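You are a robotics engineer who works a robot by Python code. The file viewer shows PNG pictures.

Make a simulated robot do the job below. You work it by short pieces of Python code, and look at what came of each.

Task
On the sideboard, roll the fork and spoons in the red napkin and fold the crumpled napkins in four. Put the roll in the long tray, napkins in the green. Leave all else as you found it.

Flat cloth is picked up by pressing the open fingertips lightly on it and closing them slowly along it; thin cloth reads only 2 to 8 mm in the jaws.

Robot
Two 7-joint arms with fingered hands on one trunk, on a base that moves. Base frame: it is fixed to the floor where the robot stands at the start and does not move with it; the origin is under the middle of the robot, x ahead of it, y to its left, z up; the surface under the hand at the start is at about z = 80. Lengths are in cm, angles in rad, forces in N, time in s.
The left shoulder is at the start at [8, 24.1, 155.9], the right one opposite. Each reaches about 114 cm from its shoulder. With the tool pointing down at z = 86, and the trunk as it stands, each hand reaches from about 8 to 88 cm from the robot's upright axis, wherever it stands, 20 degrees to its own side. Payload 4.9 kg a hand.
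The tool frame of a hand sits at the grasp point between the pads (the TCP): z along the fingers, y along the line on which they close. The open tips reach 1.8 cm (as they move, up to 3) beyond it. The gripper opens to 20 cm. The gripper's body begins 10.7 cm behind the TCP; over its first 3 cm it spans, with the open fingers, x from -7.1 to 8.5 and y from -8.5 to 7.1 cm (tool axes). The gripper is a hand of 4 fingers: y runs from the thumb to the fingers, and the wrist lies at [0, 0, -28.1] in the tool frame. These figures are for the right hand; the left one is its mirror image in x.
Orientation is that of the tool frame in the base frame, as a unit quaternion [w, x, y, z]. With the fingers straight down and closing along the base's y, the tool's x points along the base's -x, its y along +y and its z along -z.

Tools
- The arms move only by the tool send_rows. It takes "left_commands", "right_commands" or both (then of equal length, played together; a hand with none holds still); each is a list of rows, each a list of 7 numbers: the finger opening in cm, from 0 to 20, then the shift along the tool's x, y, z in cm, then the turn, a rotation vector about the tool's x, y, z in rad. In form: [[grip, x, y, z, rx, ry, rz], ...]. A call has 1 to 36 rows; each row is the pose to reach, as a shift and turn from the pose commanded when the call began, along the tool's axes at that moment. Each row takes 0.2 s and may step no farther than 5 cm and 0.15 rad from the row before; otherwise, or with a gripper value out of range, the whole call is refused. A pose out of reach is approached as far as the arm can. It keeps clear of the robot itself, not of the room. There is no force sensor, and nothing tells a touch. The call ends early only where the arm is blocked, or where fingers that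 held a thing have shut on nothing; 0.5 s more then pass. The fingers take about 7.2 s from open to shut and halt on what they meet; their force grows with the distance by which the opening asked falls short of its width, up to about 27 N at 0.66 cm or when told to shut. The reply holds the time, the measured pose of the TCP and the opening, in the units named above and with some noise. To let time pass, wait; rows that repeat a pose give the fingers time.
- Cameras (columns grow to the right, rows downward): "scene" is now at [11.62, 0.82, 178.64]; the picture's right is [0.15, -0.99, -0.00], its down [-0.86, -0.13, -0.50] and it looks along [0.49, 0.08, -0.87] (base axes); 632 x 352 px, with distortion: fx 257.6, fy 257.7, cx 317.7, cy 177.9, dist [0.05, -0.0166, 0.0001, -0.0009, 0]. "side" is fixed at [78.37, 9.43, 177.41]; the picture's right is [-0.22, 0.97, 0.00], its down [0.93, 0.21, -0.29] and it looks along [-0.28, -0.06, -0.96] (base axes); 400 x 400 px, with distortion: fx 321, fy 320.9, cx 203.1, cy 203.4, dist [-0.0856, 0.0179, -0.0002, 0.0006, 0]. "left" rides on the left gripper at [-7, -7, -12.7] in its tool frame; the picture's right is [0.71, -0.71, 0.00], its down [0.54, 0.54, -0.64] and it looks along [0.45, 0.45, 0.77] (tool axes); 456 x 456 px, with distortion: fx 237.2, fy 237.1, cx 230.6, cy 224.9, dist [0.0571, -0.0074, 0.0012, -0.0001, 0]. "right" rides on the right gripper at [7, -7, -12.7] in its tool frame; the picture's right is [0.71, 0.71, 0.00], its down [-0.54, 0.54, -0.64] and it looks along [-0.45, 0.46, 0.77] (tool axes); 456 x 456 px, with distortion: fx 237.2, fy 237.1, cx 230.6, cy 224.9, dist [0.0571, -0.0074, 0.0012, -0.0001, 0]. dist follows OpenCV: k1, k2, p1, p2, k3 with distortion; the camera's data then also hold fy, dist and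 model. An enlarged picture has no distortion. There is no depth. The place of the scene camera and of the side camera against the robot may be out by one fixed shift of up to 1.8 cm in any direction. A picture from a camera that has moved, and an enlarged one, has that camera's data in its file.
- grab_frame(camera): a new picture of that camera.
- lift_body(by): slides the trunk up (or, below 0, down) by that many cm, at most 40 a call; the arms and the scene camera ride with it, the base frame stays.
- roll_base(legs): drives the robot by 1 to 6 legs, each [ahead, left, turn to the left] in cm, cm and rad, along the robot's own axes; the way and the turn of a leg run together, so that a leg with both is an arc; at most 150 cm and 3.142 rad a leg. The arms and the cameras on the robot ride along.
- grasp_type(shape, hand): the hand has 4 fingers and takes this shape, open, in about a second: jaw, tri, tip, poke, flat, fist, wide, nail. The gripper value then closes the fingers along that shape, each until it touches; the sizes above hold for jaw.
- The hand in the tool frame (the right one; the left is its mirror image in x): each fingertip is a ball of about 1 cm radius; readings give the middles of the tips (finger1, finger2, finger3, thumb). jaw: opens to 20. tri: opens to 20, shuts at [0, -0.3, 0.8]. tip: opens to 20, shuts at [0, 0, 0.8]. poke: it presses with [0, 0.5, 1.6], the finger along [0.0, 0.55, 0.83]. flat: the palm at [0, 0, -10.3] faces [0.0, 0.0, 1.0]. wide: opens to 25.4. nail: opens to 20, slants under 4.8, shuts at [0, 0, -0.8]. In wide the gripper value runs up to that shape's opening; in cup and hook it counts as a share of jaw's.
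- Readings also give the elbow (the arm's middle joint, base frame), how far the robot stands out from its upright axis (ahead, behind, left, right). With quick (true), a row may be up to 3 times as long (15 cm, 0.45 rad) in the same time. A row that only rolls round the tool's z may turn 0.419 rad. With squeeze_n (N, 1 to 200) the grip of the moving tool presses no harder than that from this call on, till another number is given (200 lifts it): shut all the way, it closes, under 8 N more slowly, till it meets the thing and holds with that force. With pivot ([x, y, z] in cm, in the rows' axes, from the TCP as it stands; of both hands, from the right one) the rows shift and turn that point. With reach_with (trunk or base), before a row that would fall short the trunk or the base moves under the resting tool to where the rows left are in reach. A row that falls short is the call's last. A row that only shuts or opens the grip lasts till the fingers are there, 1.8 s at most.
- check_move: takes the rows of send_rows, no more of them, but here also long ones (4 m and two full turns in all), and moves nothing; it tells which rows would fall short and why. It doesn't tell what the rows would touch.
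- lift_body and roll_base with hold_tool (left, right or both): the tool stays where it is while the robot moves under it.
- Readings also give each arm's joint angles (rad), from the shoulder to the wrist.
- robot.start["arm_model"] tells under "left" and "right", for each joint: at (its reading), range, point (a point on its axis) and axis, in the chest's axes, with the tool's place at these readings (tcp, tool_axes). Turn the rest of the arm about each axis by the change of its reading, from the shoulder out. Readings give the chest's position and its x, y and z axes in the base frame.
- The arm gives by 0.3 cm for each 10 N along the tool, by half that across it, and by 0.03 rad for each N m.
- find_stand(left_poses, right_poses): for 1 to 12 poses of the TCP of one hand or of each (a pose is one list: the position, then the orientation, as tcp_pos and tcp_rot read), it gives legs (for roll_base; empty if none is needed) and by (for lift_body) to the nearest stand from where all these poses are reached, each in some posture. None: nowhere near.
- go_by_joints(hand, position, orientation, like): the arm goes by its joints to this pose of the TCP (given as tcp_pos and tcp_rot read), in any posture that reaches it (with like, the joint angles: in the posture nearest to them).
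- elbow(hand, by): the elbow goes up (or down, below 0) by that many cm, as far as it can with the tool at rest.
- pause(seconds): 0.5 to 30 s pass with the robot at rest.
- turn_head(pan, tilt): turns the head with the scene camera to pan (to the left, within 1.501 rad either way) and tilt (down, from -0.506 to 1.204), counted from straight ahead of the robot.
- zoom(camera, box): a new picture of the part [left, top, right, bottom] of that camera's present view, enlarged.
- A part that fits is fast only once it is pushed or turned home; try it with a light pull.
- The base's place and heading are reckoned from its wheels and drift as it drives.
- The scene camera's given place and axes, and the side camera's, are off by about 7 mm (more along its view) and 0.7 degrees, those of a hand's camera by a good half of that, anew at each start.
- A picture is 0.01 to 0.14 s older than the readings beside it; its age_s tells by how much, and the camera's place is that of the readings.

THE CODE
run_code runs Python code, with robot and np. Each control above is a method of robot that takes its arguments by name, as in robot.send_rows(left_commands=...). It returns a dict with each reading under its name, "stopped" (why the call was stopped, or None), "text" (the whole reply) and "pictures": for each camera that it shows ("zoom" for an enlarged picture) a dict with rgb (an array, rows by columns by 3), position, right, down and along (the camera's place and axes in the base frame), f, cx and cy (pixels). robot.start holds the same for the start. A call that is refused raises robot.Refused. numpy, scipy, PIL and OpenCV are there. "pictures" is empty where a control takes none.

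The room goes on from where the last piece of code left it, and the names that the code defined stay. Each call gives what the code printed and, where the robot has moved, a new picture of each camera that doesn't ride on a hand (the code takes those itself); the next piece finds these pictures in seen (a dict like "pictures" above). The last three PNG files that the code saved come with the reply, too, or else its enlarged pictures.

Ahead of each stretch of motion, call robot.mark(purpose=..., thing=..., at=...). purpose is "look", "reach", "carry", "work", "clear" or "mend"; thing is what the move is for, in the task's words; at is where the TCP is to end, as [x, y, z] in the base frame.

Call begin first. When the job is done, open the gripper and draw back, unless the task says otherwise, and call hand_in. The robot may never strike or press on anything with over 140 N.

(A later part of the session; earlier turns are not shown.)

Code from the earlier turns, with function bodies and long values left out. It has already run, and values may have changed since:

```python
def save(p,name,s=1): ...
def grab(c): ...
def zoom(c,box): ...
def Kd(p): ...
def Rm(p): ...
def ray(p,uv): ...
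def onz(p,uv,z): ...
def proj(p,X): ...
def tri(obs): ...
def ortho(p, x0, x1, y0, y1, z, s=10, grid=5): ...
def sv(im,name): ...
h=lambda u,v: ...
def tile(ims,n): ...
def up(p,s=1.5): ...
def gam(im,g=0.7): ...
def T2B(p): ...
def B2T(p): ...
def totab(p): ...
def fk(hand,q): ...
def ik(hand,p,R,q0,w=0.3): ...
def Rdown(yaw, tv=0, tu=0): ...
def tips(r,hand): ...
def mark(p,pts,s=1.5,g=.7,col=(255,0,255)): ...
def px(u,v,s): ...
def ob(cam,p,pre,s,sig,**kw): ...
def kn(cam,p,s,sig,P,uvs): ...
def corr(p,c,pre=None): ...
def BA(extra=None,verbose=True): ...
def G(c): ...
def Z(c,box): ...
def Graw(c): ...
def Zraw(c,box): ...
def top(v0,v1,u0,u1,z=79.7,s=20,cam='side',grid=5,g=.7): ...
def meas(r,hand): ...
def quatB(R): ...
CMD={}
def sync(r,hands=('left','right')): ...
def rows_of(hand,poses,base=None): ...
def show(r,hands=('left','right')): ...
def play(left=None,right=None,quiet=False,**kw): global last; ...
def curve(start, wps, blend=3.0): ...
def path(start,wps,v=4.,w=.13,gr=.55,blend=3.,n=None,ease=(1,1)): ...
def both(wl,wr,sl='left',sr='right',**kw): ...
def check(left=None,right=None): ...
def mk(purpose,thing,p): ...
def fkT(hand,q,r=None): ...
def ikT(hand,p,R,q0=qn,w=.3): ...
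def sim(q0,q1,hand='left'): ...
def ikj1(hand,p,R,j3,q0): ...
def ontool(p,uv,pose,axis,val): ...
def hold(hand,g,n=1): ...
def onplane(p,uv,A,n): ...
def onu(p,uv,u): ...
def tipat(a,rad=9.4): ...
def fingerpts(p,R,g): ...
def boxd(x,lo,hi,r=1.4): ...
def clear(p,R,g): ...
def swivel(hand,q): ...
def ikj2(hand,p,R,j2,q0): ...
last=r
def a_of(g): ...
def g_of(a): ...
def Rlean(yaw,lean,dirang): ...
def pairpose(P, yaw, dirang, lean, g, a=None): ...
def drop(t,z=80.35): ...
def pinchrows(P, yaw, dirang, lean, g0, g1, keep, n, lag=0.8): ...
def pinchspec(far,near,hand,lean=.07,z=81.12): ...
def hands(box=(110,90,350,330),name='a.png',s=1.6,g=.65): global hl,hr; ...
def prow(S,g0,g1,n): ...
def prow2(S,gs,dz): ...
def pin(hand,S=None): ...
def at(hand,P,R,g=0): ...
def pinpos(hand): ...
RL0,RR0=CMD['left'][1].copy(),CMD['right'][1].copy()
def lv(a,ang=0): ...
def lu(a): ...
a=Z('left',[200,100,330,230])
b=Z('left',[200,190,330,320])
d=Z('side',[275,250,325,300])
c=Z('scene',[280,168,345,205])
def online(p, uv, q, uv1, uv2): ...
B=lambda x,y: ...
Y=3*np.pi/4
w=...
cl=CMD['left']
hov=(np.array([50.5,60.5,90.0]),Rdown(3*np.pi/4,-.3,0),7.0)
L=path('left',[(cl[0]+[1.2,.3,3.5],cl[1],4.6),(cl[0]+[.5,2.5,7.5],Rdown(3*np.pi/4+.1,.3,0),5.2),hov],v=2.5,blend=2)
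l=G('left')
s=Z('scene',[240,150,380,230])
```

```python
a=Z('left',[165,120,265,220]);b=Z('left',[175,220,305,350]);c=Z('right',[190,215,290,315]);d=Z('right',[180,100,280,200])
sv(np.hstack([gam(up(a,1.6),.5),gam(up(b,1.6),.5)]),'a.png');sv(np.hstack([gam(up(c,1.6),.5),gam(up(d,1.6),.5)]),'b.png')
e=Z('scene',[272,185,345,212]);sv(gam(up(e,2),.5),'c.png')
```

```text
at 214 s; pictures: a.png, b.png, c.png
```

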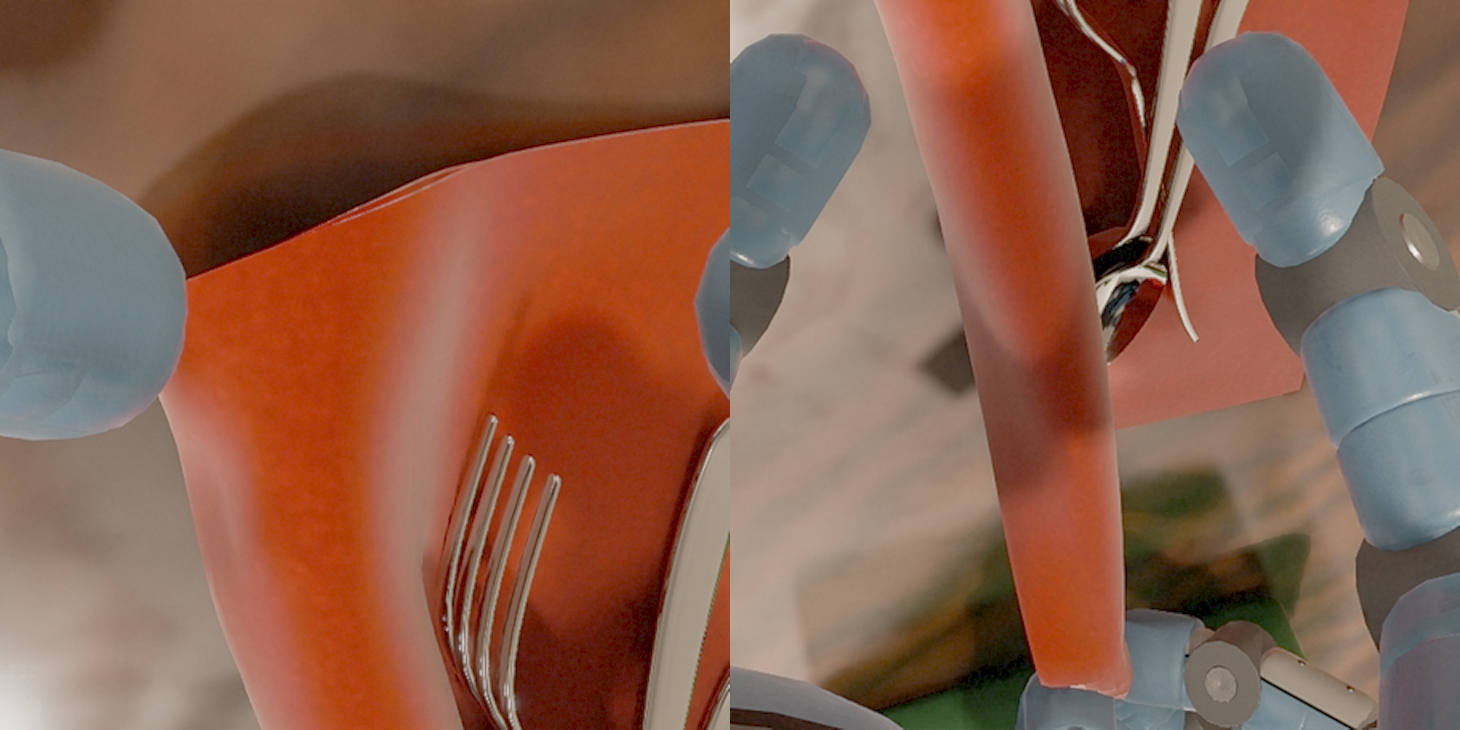

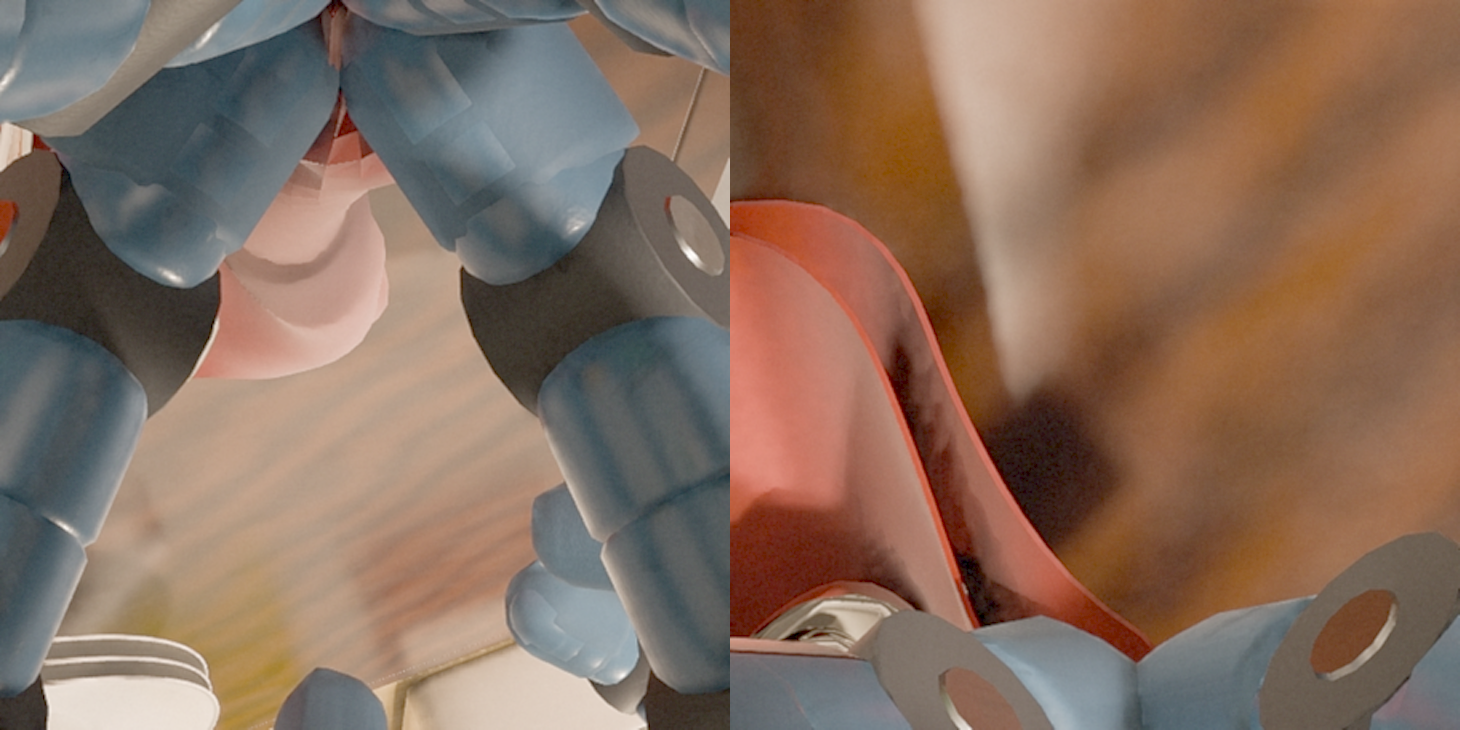

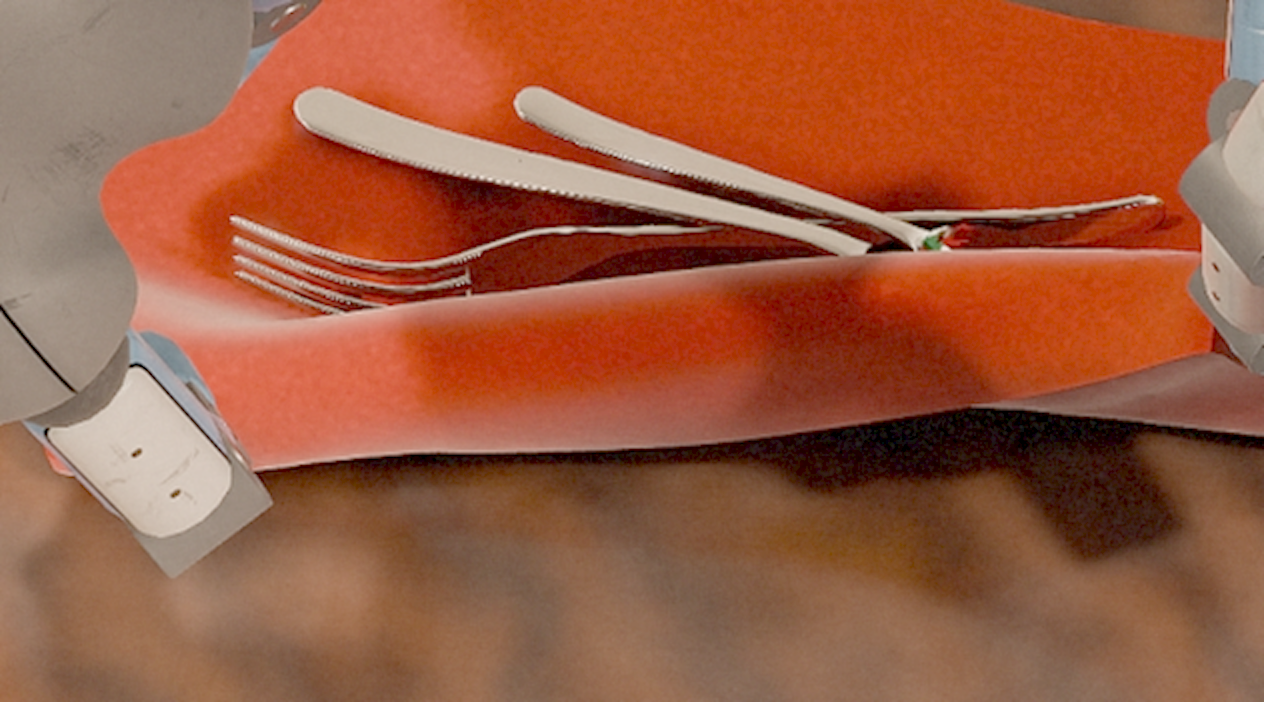

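```python
f=Z('side',[275,228,365,318]);sv(gam(up(f,2.2),.55),'b.png')
def rayat_u(p,uvs,u0):
    # the line (in v,z at u=u0) spanned by a silhouette polyline: for several z, the v where it is met
    out=[]
    for z in (80.3,82,84,86):
        P=np.array([onz(p,uv,z) for uv in uvs]);o=np.argsort(P[:,1]);out.append(round(float(np.interp(u0,P[o,1],P[o,0],left=np.nan,right=np.nan)),1))
    return out
sc_near=[px(x,y,2) for x,y in[(255,470),(420,453),(600,452),(760,439),(880,420),(980,405),(1100,378),(1205,352)]]
sc_far=[px(x,y,2) for x,y in[(300,320),(400,305),(600,280),(800,256),(1000,250),(1200,252)]]
l_near=[px(x,y,1.6) for x,y in[(163,400),(190,500),(215,620),(258,728)]]
l_near2=[B(x,y) for x,y in[(877,5),(915,120),(945,240),(975,400),(1005,540),(1037,675)]]
l_far2=[B(x,y) for x,y in[(1030,5),(1065,140),(1092,260),(1110,400),(1122,540),(1127,660)]]
for u0 in (42,46,50,54,58):
    print(u0,'scene near',rayat_u(e,sc_near,u0),'scene far',rayat_u(e,sc_far,u0),'left near',rayat_u(b,l_near2,u0),rayat_u(a,l_near,u0),'left far',rayat_u(b,l_far2,u0))
```

```text
42 scene near [53.4, 52.6, 51.7, 50.8] scene far [57.0, 56.2, 55.2, 54.2] left near [51.2, 51.0, 50.9, 50.7] [nan, nan, nan, nan] left far [55.0, 54.6, 54.2, 53.6]
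46 scene near [52.1, 51.3, 50.4, 49.5] scene far [56.3, 55.5, 54.4, 53.4] left near [50.9, 50.7, 50.5, 50.3] [nan, nan, nan, nan] left far [54.4, 54.1, 53.7, 53.3]
50 scene near [51.2, 50.5, 49.6, 48.7] scene far [55.2, 54.3, 53.3, 52.3] left near [50.3, 50.3, 50.2, 50.0] [nan, nan, nan, nan] left far [53.6, 53.4, 53.1, 52.8]
54 scene near [50.5, 49.7, 48.8, 47.9] scene far [54.0, 53.1, 52.1, 51.1] left near [nan, nan, 49.6, 49.6] [49.5, 49.6, nan, nan] left far [nan, nan, 52.4, 52.1]
58 scene near [nan, nan, nan, nan] scene far [nan, nan, nan, nan] left near [nan, nan, nan, nan] [49.1, 49.0, 48.9, 48.9] left far [nan, nan, nan, nan]
at 214 s; pictures: b.png
```

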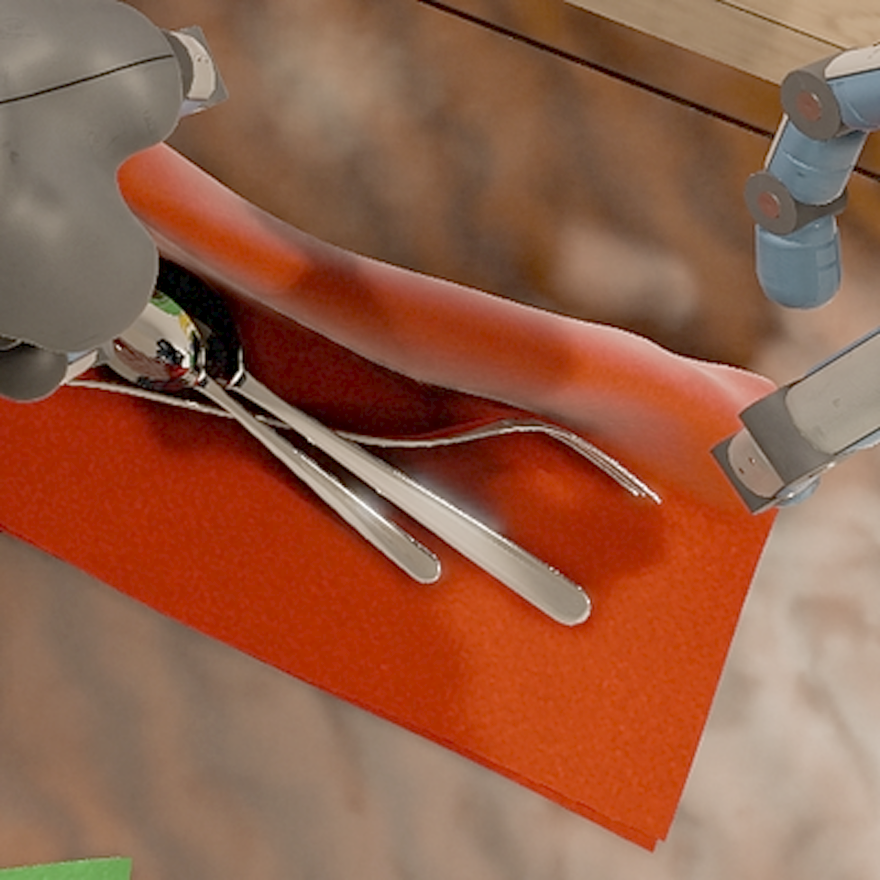

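```python
def claw(hand,side,P,R,g):
    # P: middle of the tip pair on that side (a direction in the table frame, judged on the hand held upright)
    a=1+g/2;T=np.array([[a,0,.8],[0,a,.8],[-a,0,.8],[0,-a,.8]]);W=T@R.T
    i=np.argsort(-(W@np.array(side,float)))[:2]
    return (np.array(P,float)-W[i].mean(0),R,g)
def tipsof(p,R,g):
    a=1+g/2;return (p+np.array([[a,0,.8],[0,a,.8],[-a,0,.8],[0,-a,.8]])@R.T).round(1)
NEAR=(-1,0,0);FAR=(1,0,0)
Rs=lu(.25)@Rdown(3*np.pi/4,-.5,0)
w=[claw('left',NEAR,(47.8,50,88),Rs,7.9),claw('left',NEAR,(48.5,48.4,84.5),Rs,7.9),claw('left',NEAR,(48.6,48.3,82.15),Rs,7.9),claw('left',NEAR,(51.2,48.3,82.15),Rs,7.9)]
for x in w: print(x[0].round(1),tipsof(*x).tolist(),clear(*x))
L=path('left',w,v=[3,2,1.2,1],blend=.8)
check(left=L)
FR=fingerpts(*CMD['right'])
print(min(np.linalg.norm(x-y)-r-s for q in L for x,r in fingerpts(*q) for y,s in FR))
```

```text
[50.5 50.6 90.3] [[53.9, 47.4, 92.1], [47.8, 46.6, 88.9], [47.8, 53.4, 87.1], [53.9, 54.2, 90.4]] [np.float64(24.27), np.float64(50.84), np.float64(86.13)]
[51.2 49.  86.8] [[54.6, 45.8, 88.6], [48.5, 45.0, 85.4], [48.5, 51.8, 83.6], [54.6, 52.6, 86.9]] [np.float64(22.32), np.float64(48.86), np.float64(82.63)]
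[51.3 48.9 84.5] [[54.7, 45.7, 86.3], [48.6, 44.9, 83.0], [48.6, 51.7, 81.3], [54.7, 52.5, 84.5]] [np.float64(22.16), np.float64(48.61), np.float64(80.28)]
[53.9 48.9 84.5] [[57.3, 45.7, 86.3], [51.2, 44.9, 83.0], [51.2, 51.7, 81.3], [57.3, 52.5, 84.5]] [np.float64(22.06), np.float64(48.61), np.float64(80.28)]
every row is in reach
left fingertips at the last pose, as now bent (base frame): [[59.5, 42.0, 81.5], [58.5, 36.1, 83.1], [64.0, 35.9, 86.0], [65.0, 41.8, 84.4]]
4.641379766252377
at 214 s; pictures: scene, side
```

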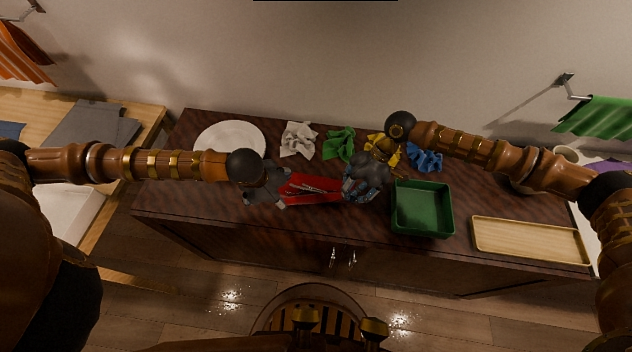

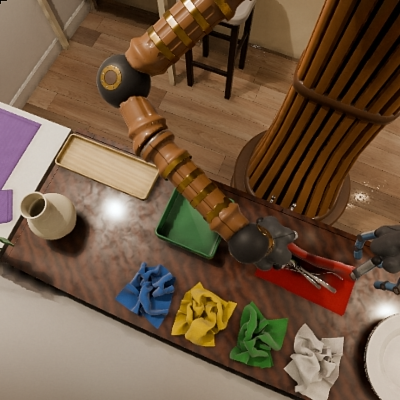

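```python
w=[claw('left',NEAR,(47.8,49.5,88),Rs,7.9),claw('left',NEAR,(48.5,47.4,84.5),Rs,7.9),claw('left',NEAR,(48.6,47.2,82.15),Rs,7.9),claw('left',NEAR,(51.4,47.2,82.15),Rs,7.9)]
L=path('left',w,v=[3,2,1.2,1],blend=.8)
mk('reach','red napkin',w[-1][0])
play(left=L)
l=G('left');sv(gam(up(l,2),.55),'b.png')
s=Z('scene',[240,150,380,230]);sv(gam(up(s,2),.6),'c.png')
sv(top(38,68,30,68,z=80.4,s=26),'a.png')
```

```text
left t 217.1 pos [54.15 47.88 84.47] err [0.06 0.09 0.01] rerr [ 0.004  0.    -0.001] grip 7.88 q [1.105, 0.932, -2.272, 2.211, 0.182, -1.208, -0.815] elb [ 30.  94. 114.]
at 217 s; pictures: scene, side, b.png, c.png, a.png
```

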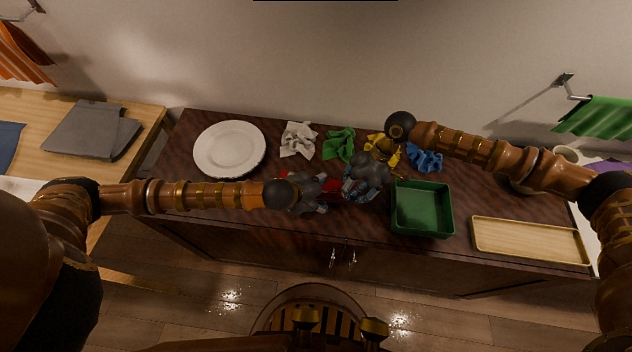

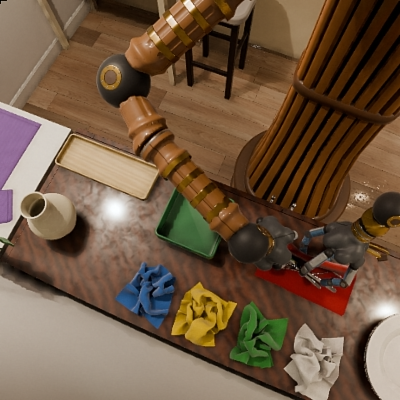

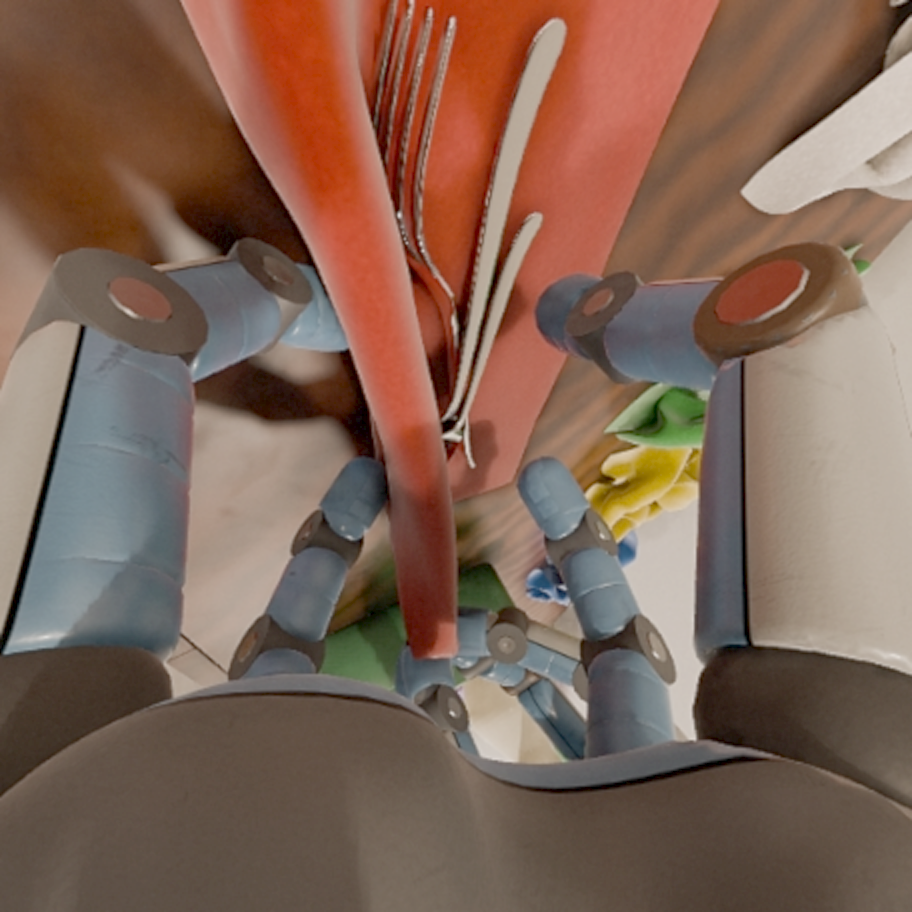

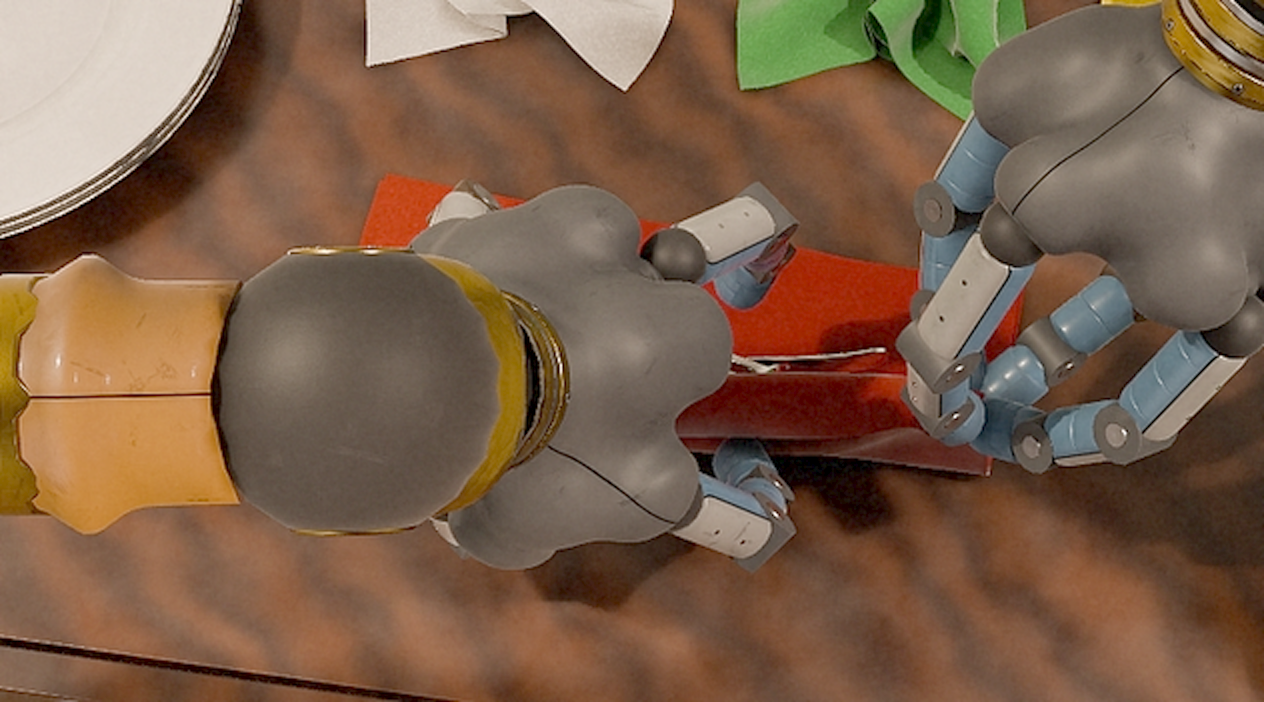

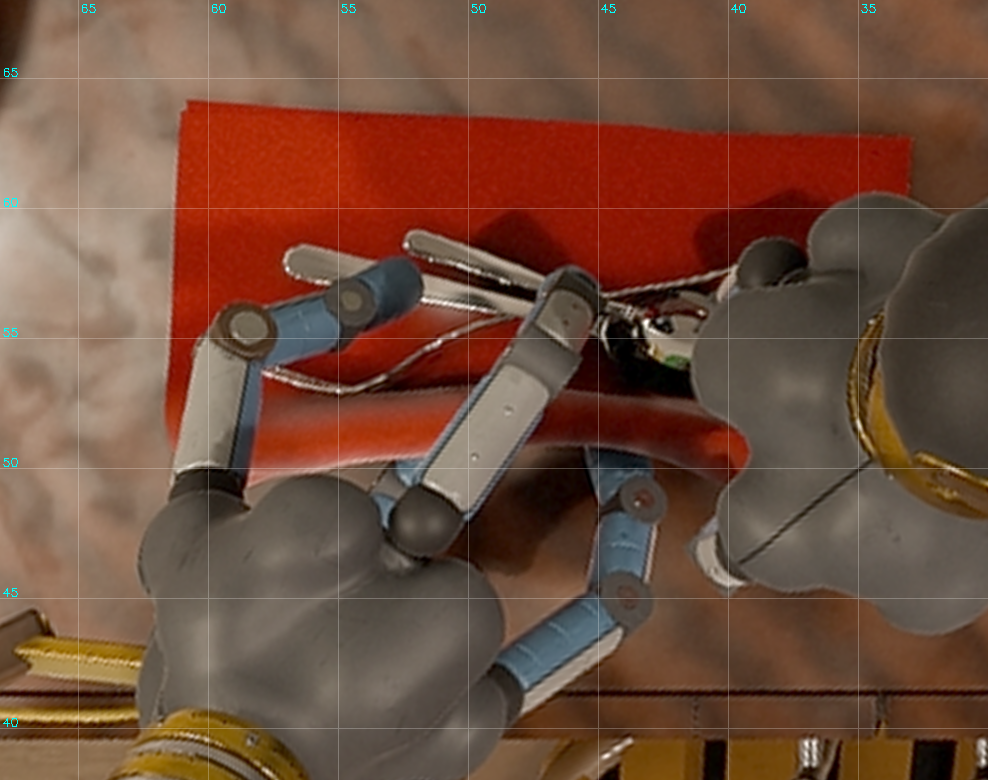

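```python
Rs2=lu(.36)@Rdown(3*np.pi/4,-.5,0)
w=[claw('left',NEAR,(50.2,46.2,82.3),Rs2,6.2),claw('left',NEAR,(50.6,44.9,82.4),Rs2,4.2),claw('left',NEAR,(52.0,44.8,82.8),Rs2,3.6),claw('left',NEAR,(52.2,45.3,85.3),Rs2,3.3)]
for x in w: print(x[0].round(1),tipsof(*x).tolist(),clear(*x))
L=path('left',w,v=1,blend=.6)
check(left=L)
print(min(np.linalg.norm(x-y)-r-s for q in L for x,r in fingerpts(*q) for y,s in FR))
def palm(p,R,g): return p-R[:,2]*13
print(min(np.linalg.norm(palm(*q)-palm(*CMD['right'])) for q in L))
mk('reach','red napkin',w[-1][0])
play(left=L)
l=G('left');sv(gam(up(l,2),.55),'b.png')
s=Z('scene',[240,150,380,230]);sv(gam(up(s,2),.6),'c.png')
sv(top(38,68,30,68,z=80.4,s=26),'a.png')
```

```text
[52.4 46.9 84.3] [[55.3, 44.5, 85.9], [50.2, 43.5, 83.3], [50.2, 48.9, 81.3], [55.3, 49.9, 83.9]] [np.float64(20.82), np.float64(47.37), np.float64(80.28)]
[52.1 45.5 84. ] [[54.4, 43.6, 85.1], [50.6, 42.8, 83.2], [50.6, 47.0, 81.6], [54.4, 47.7, 83.6]] [np.float64(19.82), np.float64(46.37), np.float64(80.63)]
[53.4 45.4 84.3] [[55.5, 43.6, 85.3], [52.0, 42.9, 83.5], [52.0, 46.7, 82.1], [55.5, 47.3, 83.9]] [np.float64(19.8), np.float64(46.39), np.float64(81.1)]
[53.5 45.9 86.8] [[55.5, 44.2, 87.6], [52.2, 43.5, 86.0], [52.2, 47.1, 84.6], [55.5, 47.7, 86.3]] [np.float64(20.65), np.float64(47.23), np.float64(83.64)]
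every row is in reach
left fingertips at the last pose, as now bent (base frame): [[58.2, 39.1, 83.3], [57.1, 32.7, 85.8], [63.3, 32.8, 88.9], [64.4, 39.2, 86.4]]
3.291259754483219
21.59090054101224
left t 220.1 pos [53.47 45.9  86.79] err [ 0.01  0.03 -0.01] rerr [ 0.    -0.     0.002] grip 3.16 q [1.147, 0.93, -2.271, 2.257, 0.195, -1.138, -0.792] elb [ 29.  94. 114.]
at 220 s; pictures: scene, side, b.png, c.png, a.png
```

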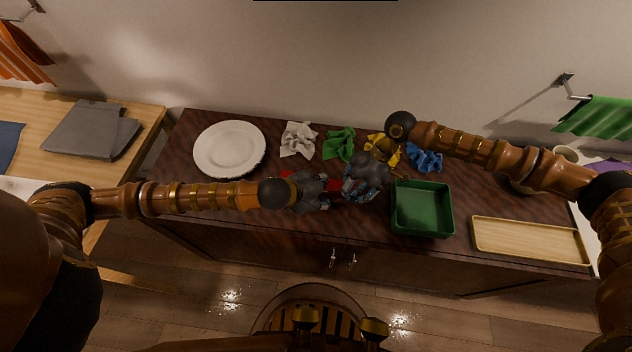

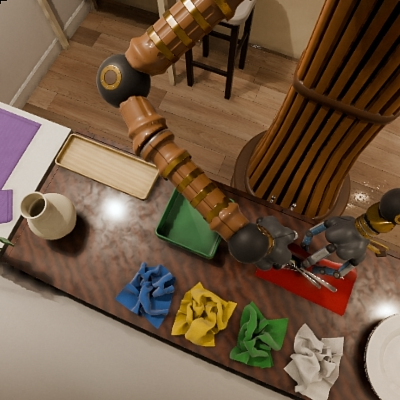

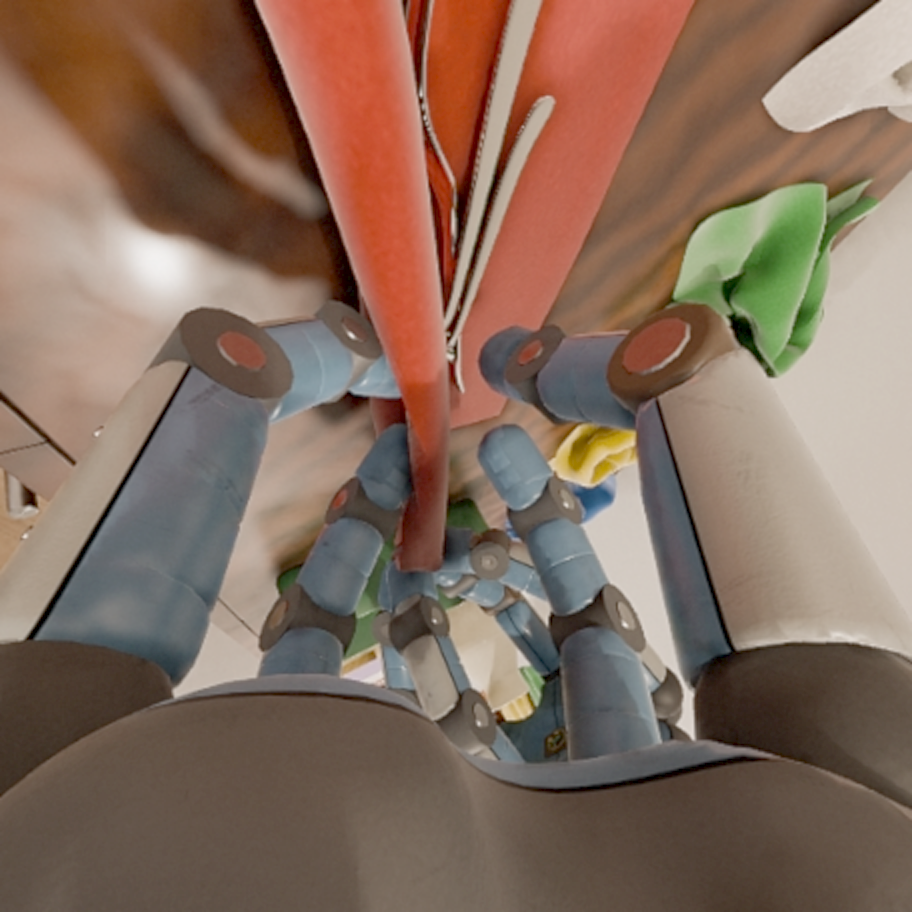

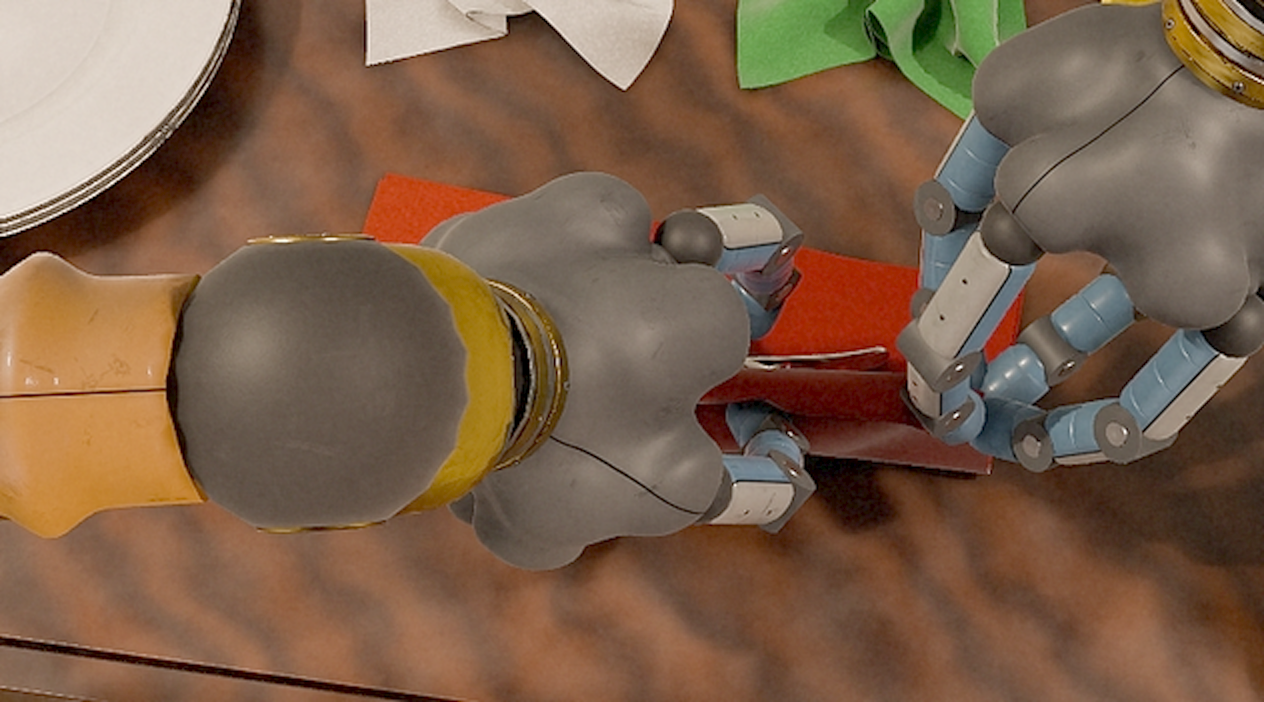

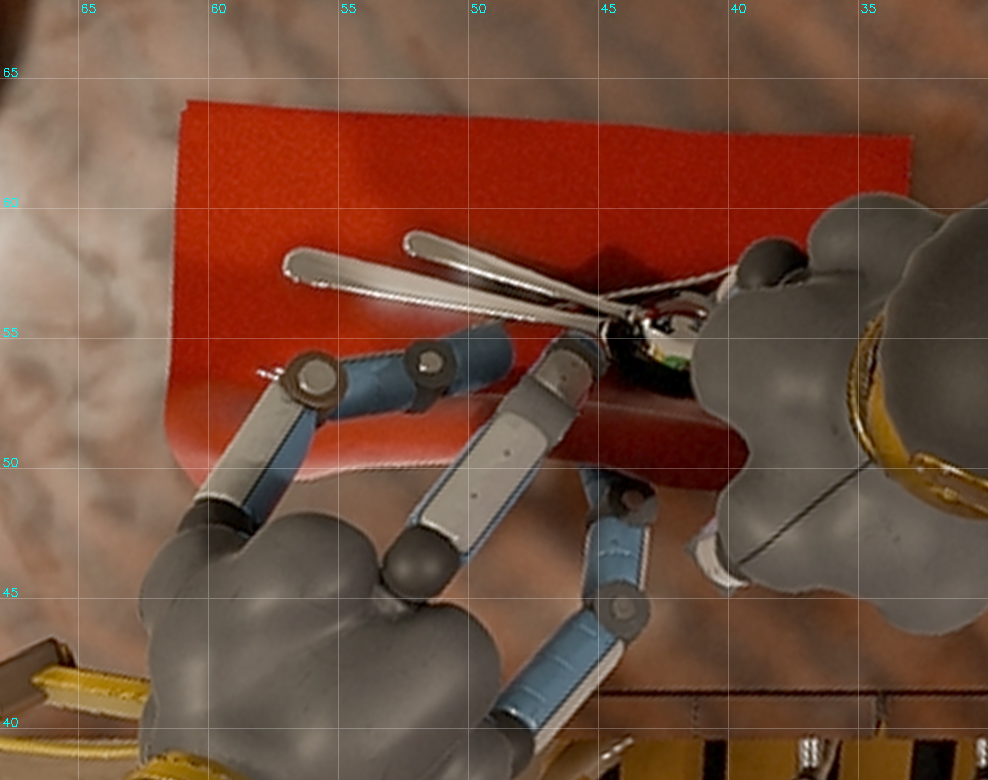

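```python
w=[claw('left',NEAR,(52.4,46.8,87.2),lu(.28)@Rdown(3*np.pi/4,-.5,0),3.3),claw('left',NEAR,(52.3,52.0,86.9),lu(.22)@Rdown(3*np.pi/4,-.5,0),3.3)]
L=path('left',w,v=1,blend=1)
mk('reach','red napkin',w[-1][0])
play(left=L)
l=G('left');sv(gam(up(l,2),.55),'b.png')
s=Z('scene',[240,150,380,230]);sv(gam(up(s,2),.6),'c.png')
sv(top(38,68,30,68,z=80.4,s=26),'a.png')
```

```text
left t 222.7 pos [53.59 52.49 88.47] err [0.03 0.14 0.01] rerr [0.002 0.003 0.001] grip 3.24 q [1.175, 1.038, -2.264, 2.323, 0.25, -1.234, -0.836] elb [ 29.  98. 118.]
at 223 s; pictures: scene, side, b.png, c.png, a.png
```

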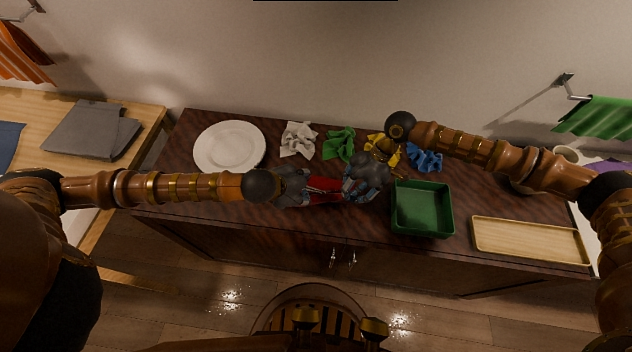

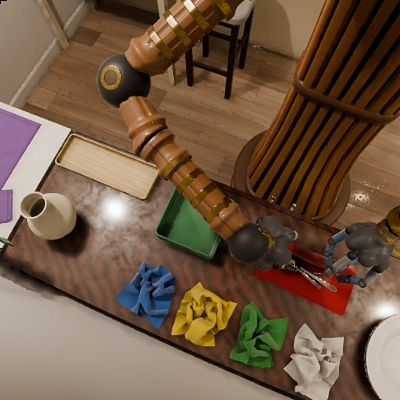

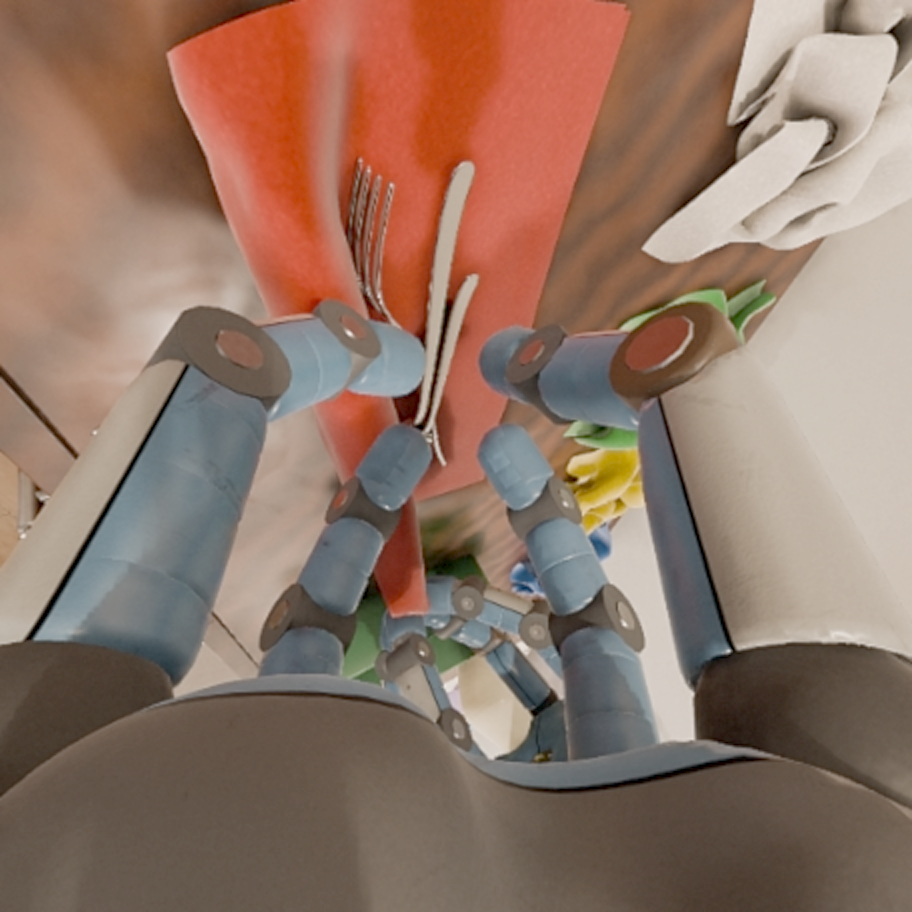

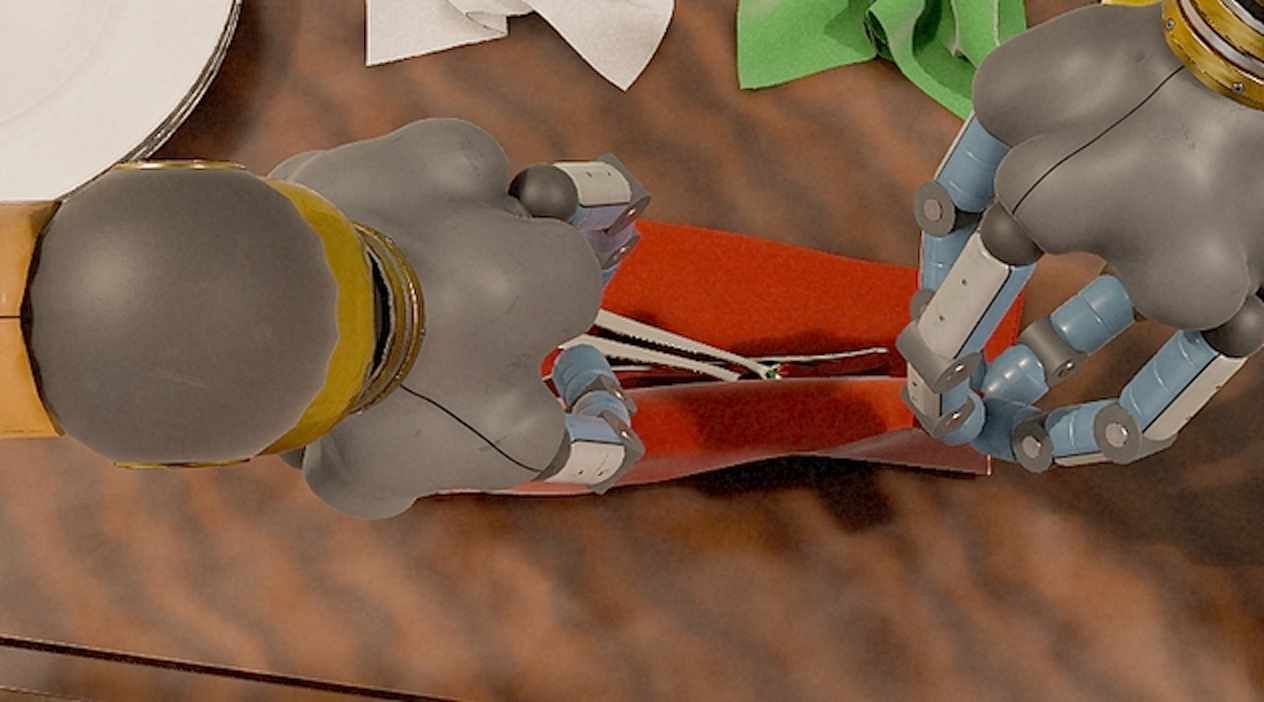

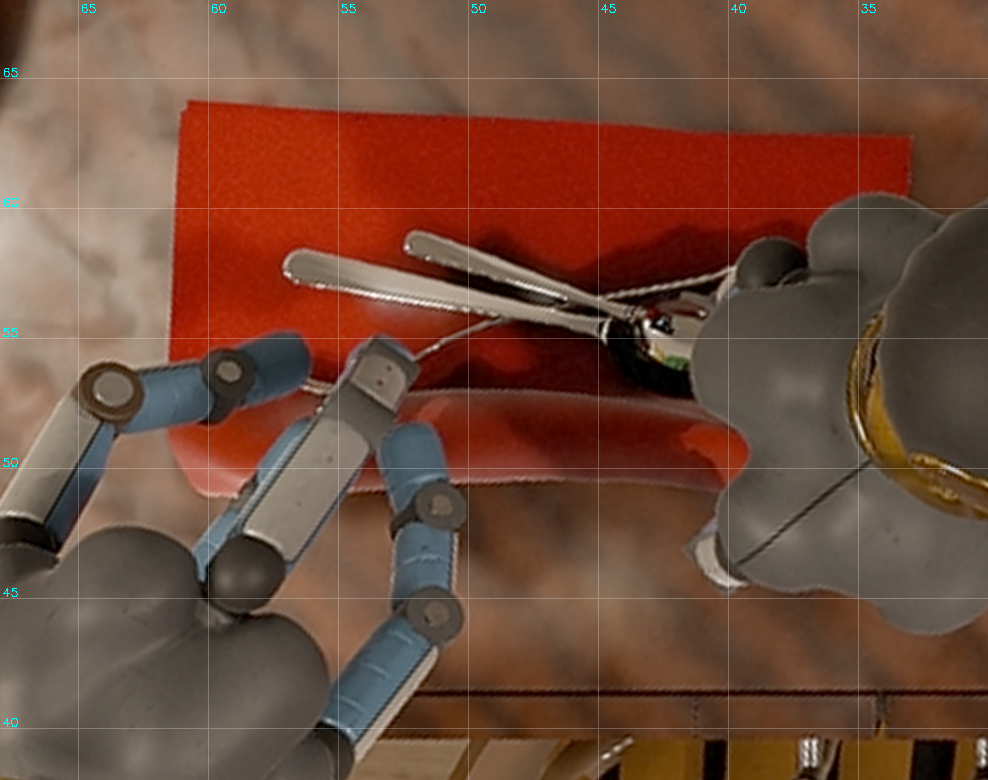

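```python
Rq=lambda tu,tv: lu(tu)@Rdown(3*np.pi/4,tv,0)
w=[claw('left',NEAR,(48.2,48.5,87.5),Rq(.3,-.5),5.5),claw('left',NEAR,(48.3,45.6,84.5),Rq(.36,-.5),6.6),claw('left',NEAR,(48.9,45.0,82.6),Rq(.36,-.5),6.0),
   claw('left',NEAR,(50.6,44.9,82.4),Rq(.36,-.5),4.4),claw('left',NEAR,(52.0,44.8,82.8),Rq(.36,-.5),3.7)]
L=path('left',w,v=[2,1.5,1,1,1],blend=.6,ease=(1,.3))
w2=[claw('left',NEAR,(52.8,45.3,84.6),Rq(.36,-.5),3.6),claw('left',NEAR,(54.8,46.5,85.1),Rq(.36,-.45),3.6),claw('left',NEAR,(56.6,47.8,84.8),Rq(.36,-.4),3.6)]
L2=path(L[-1],w2,v=.8,blend=.8,ease=(.3,1))
Rr0=lu(-.42)@lv(.3)@RR0
R2=path('right',[at('right',(55.0,35.8,87.9),Rr0),at('right',(57.6,35.6,85.6),Rr0)],n=len(L2),blend=1)
Rr=hold('right',0,len(L))+R2;L=L+L2
print(min(np.linalg.norm(x-y)-r-s for q,q2 in zip(L,Rr) for x,r in fingerpts(*q) for y,s in fingerpts(*q2)),min(np.linalg.norm(palm(*q)-palm(*q2)) for q,q2 in zip(L,Rr)))
print([clear(*q) for q in (Rr[-1],)],min(clear(*q)[2] for q in L))
check(left=L,right=Rr)
mk('work','red napkin',L[-1][0])
play(left=L,right=Rr)
l=G('left');sv(gam(up(l,2),.55),'b.png')
s=Z('scene',[240,150,380,230]);sv(gam(up(s,2),.6),'c.png')
sv(top(38,68,30,68,z=80.4,s=26),'a.png')
```

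```text
3.145767933331507 21.62293801679783
[[np.float64(7.62), np.float64(34.86), np.float64(83.68)]] 80.6
every row is in reach
left fingertips at the last pose, as now bent (base frame): [[64.3, 39.3, 84.2], [63.7, 35.9, 85.5], [67.1, 35.9, 86.8], [67.7, 39.3, 85.5]]
right fingertips at the last pose, as now bent (base frame): [[61.7, 24.2, 85.4], [61.9, 25.5, 85.9], [63.7, 25.3, 85.3], [63.1, 23.9, 84.9]]
left t 227.9 pos [58.19 48.39 86.19] err [ 0.08  0.06 -0.02] rerr [-0.002 -0.003  0.003] grip 3.74 q [1.086, 1.023, -2.15, 2.149, 0.464, -1.03, -0.897] elb [ 32.  96. 118.]
right t 227.9 pos [57.72 34.76 85.8 ] err [ 0.   -0.   -0.04] rerr [ 0.     0.002 -0.002] grip 1.4 q [0.749, 1.093, -1.859, 1.682, 1.513, -1.255, -1.346] elb [ 43.  -8. 121.]
at 228 s; pictures: scene, side, b.png, c.png, a.png
```

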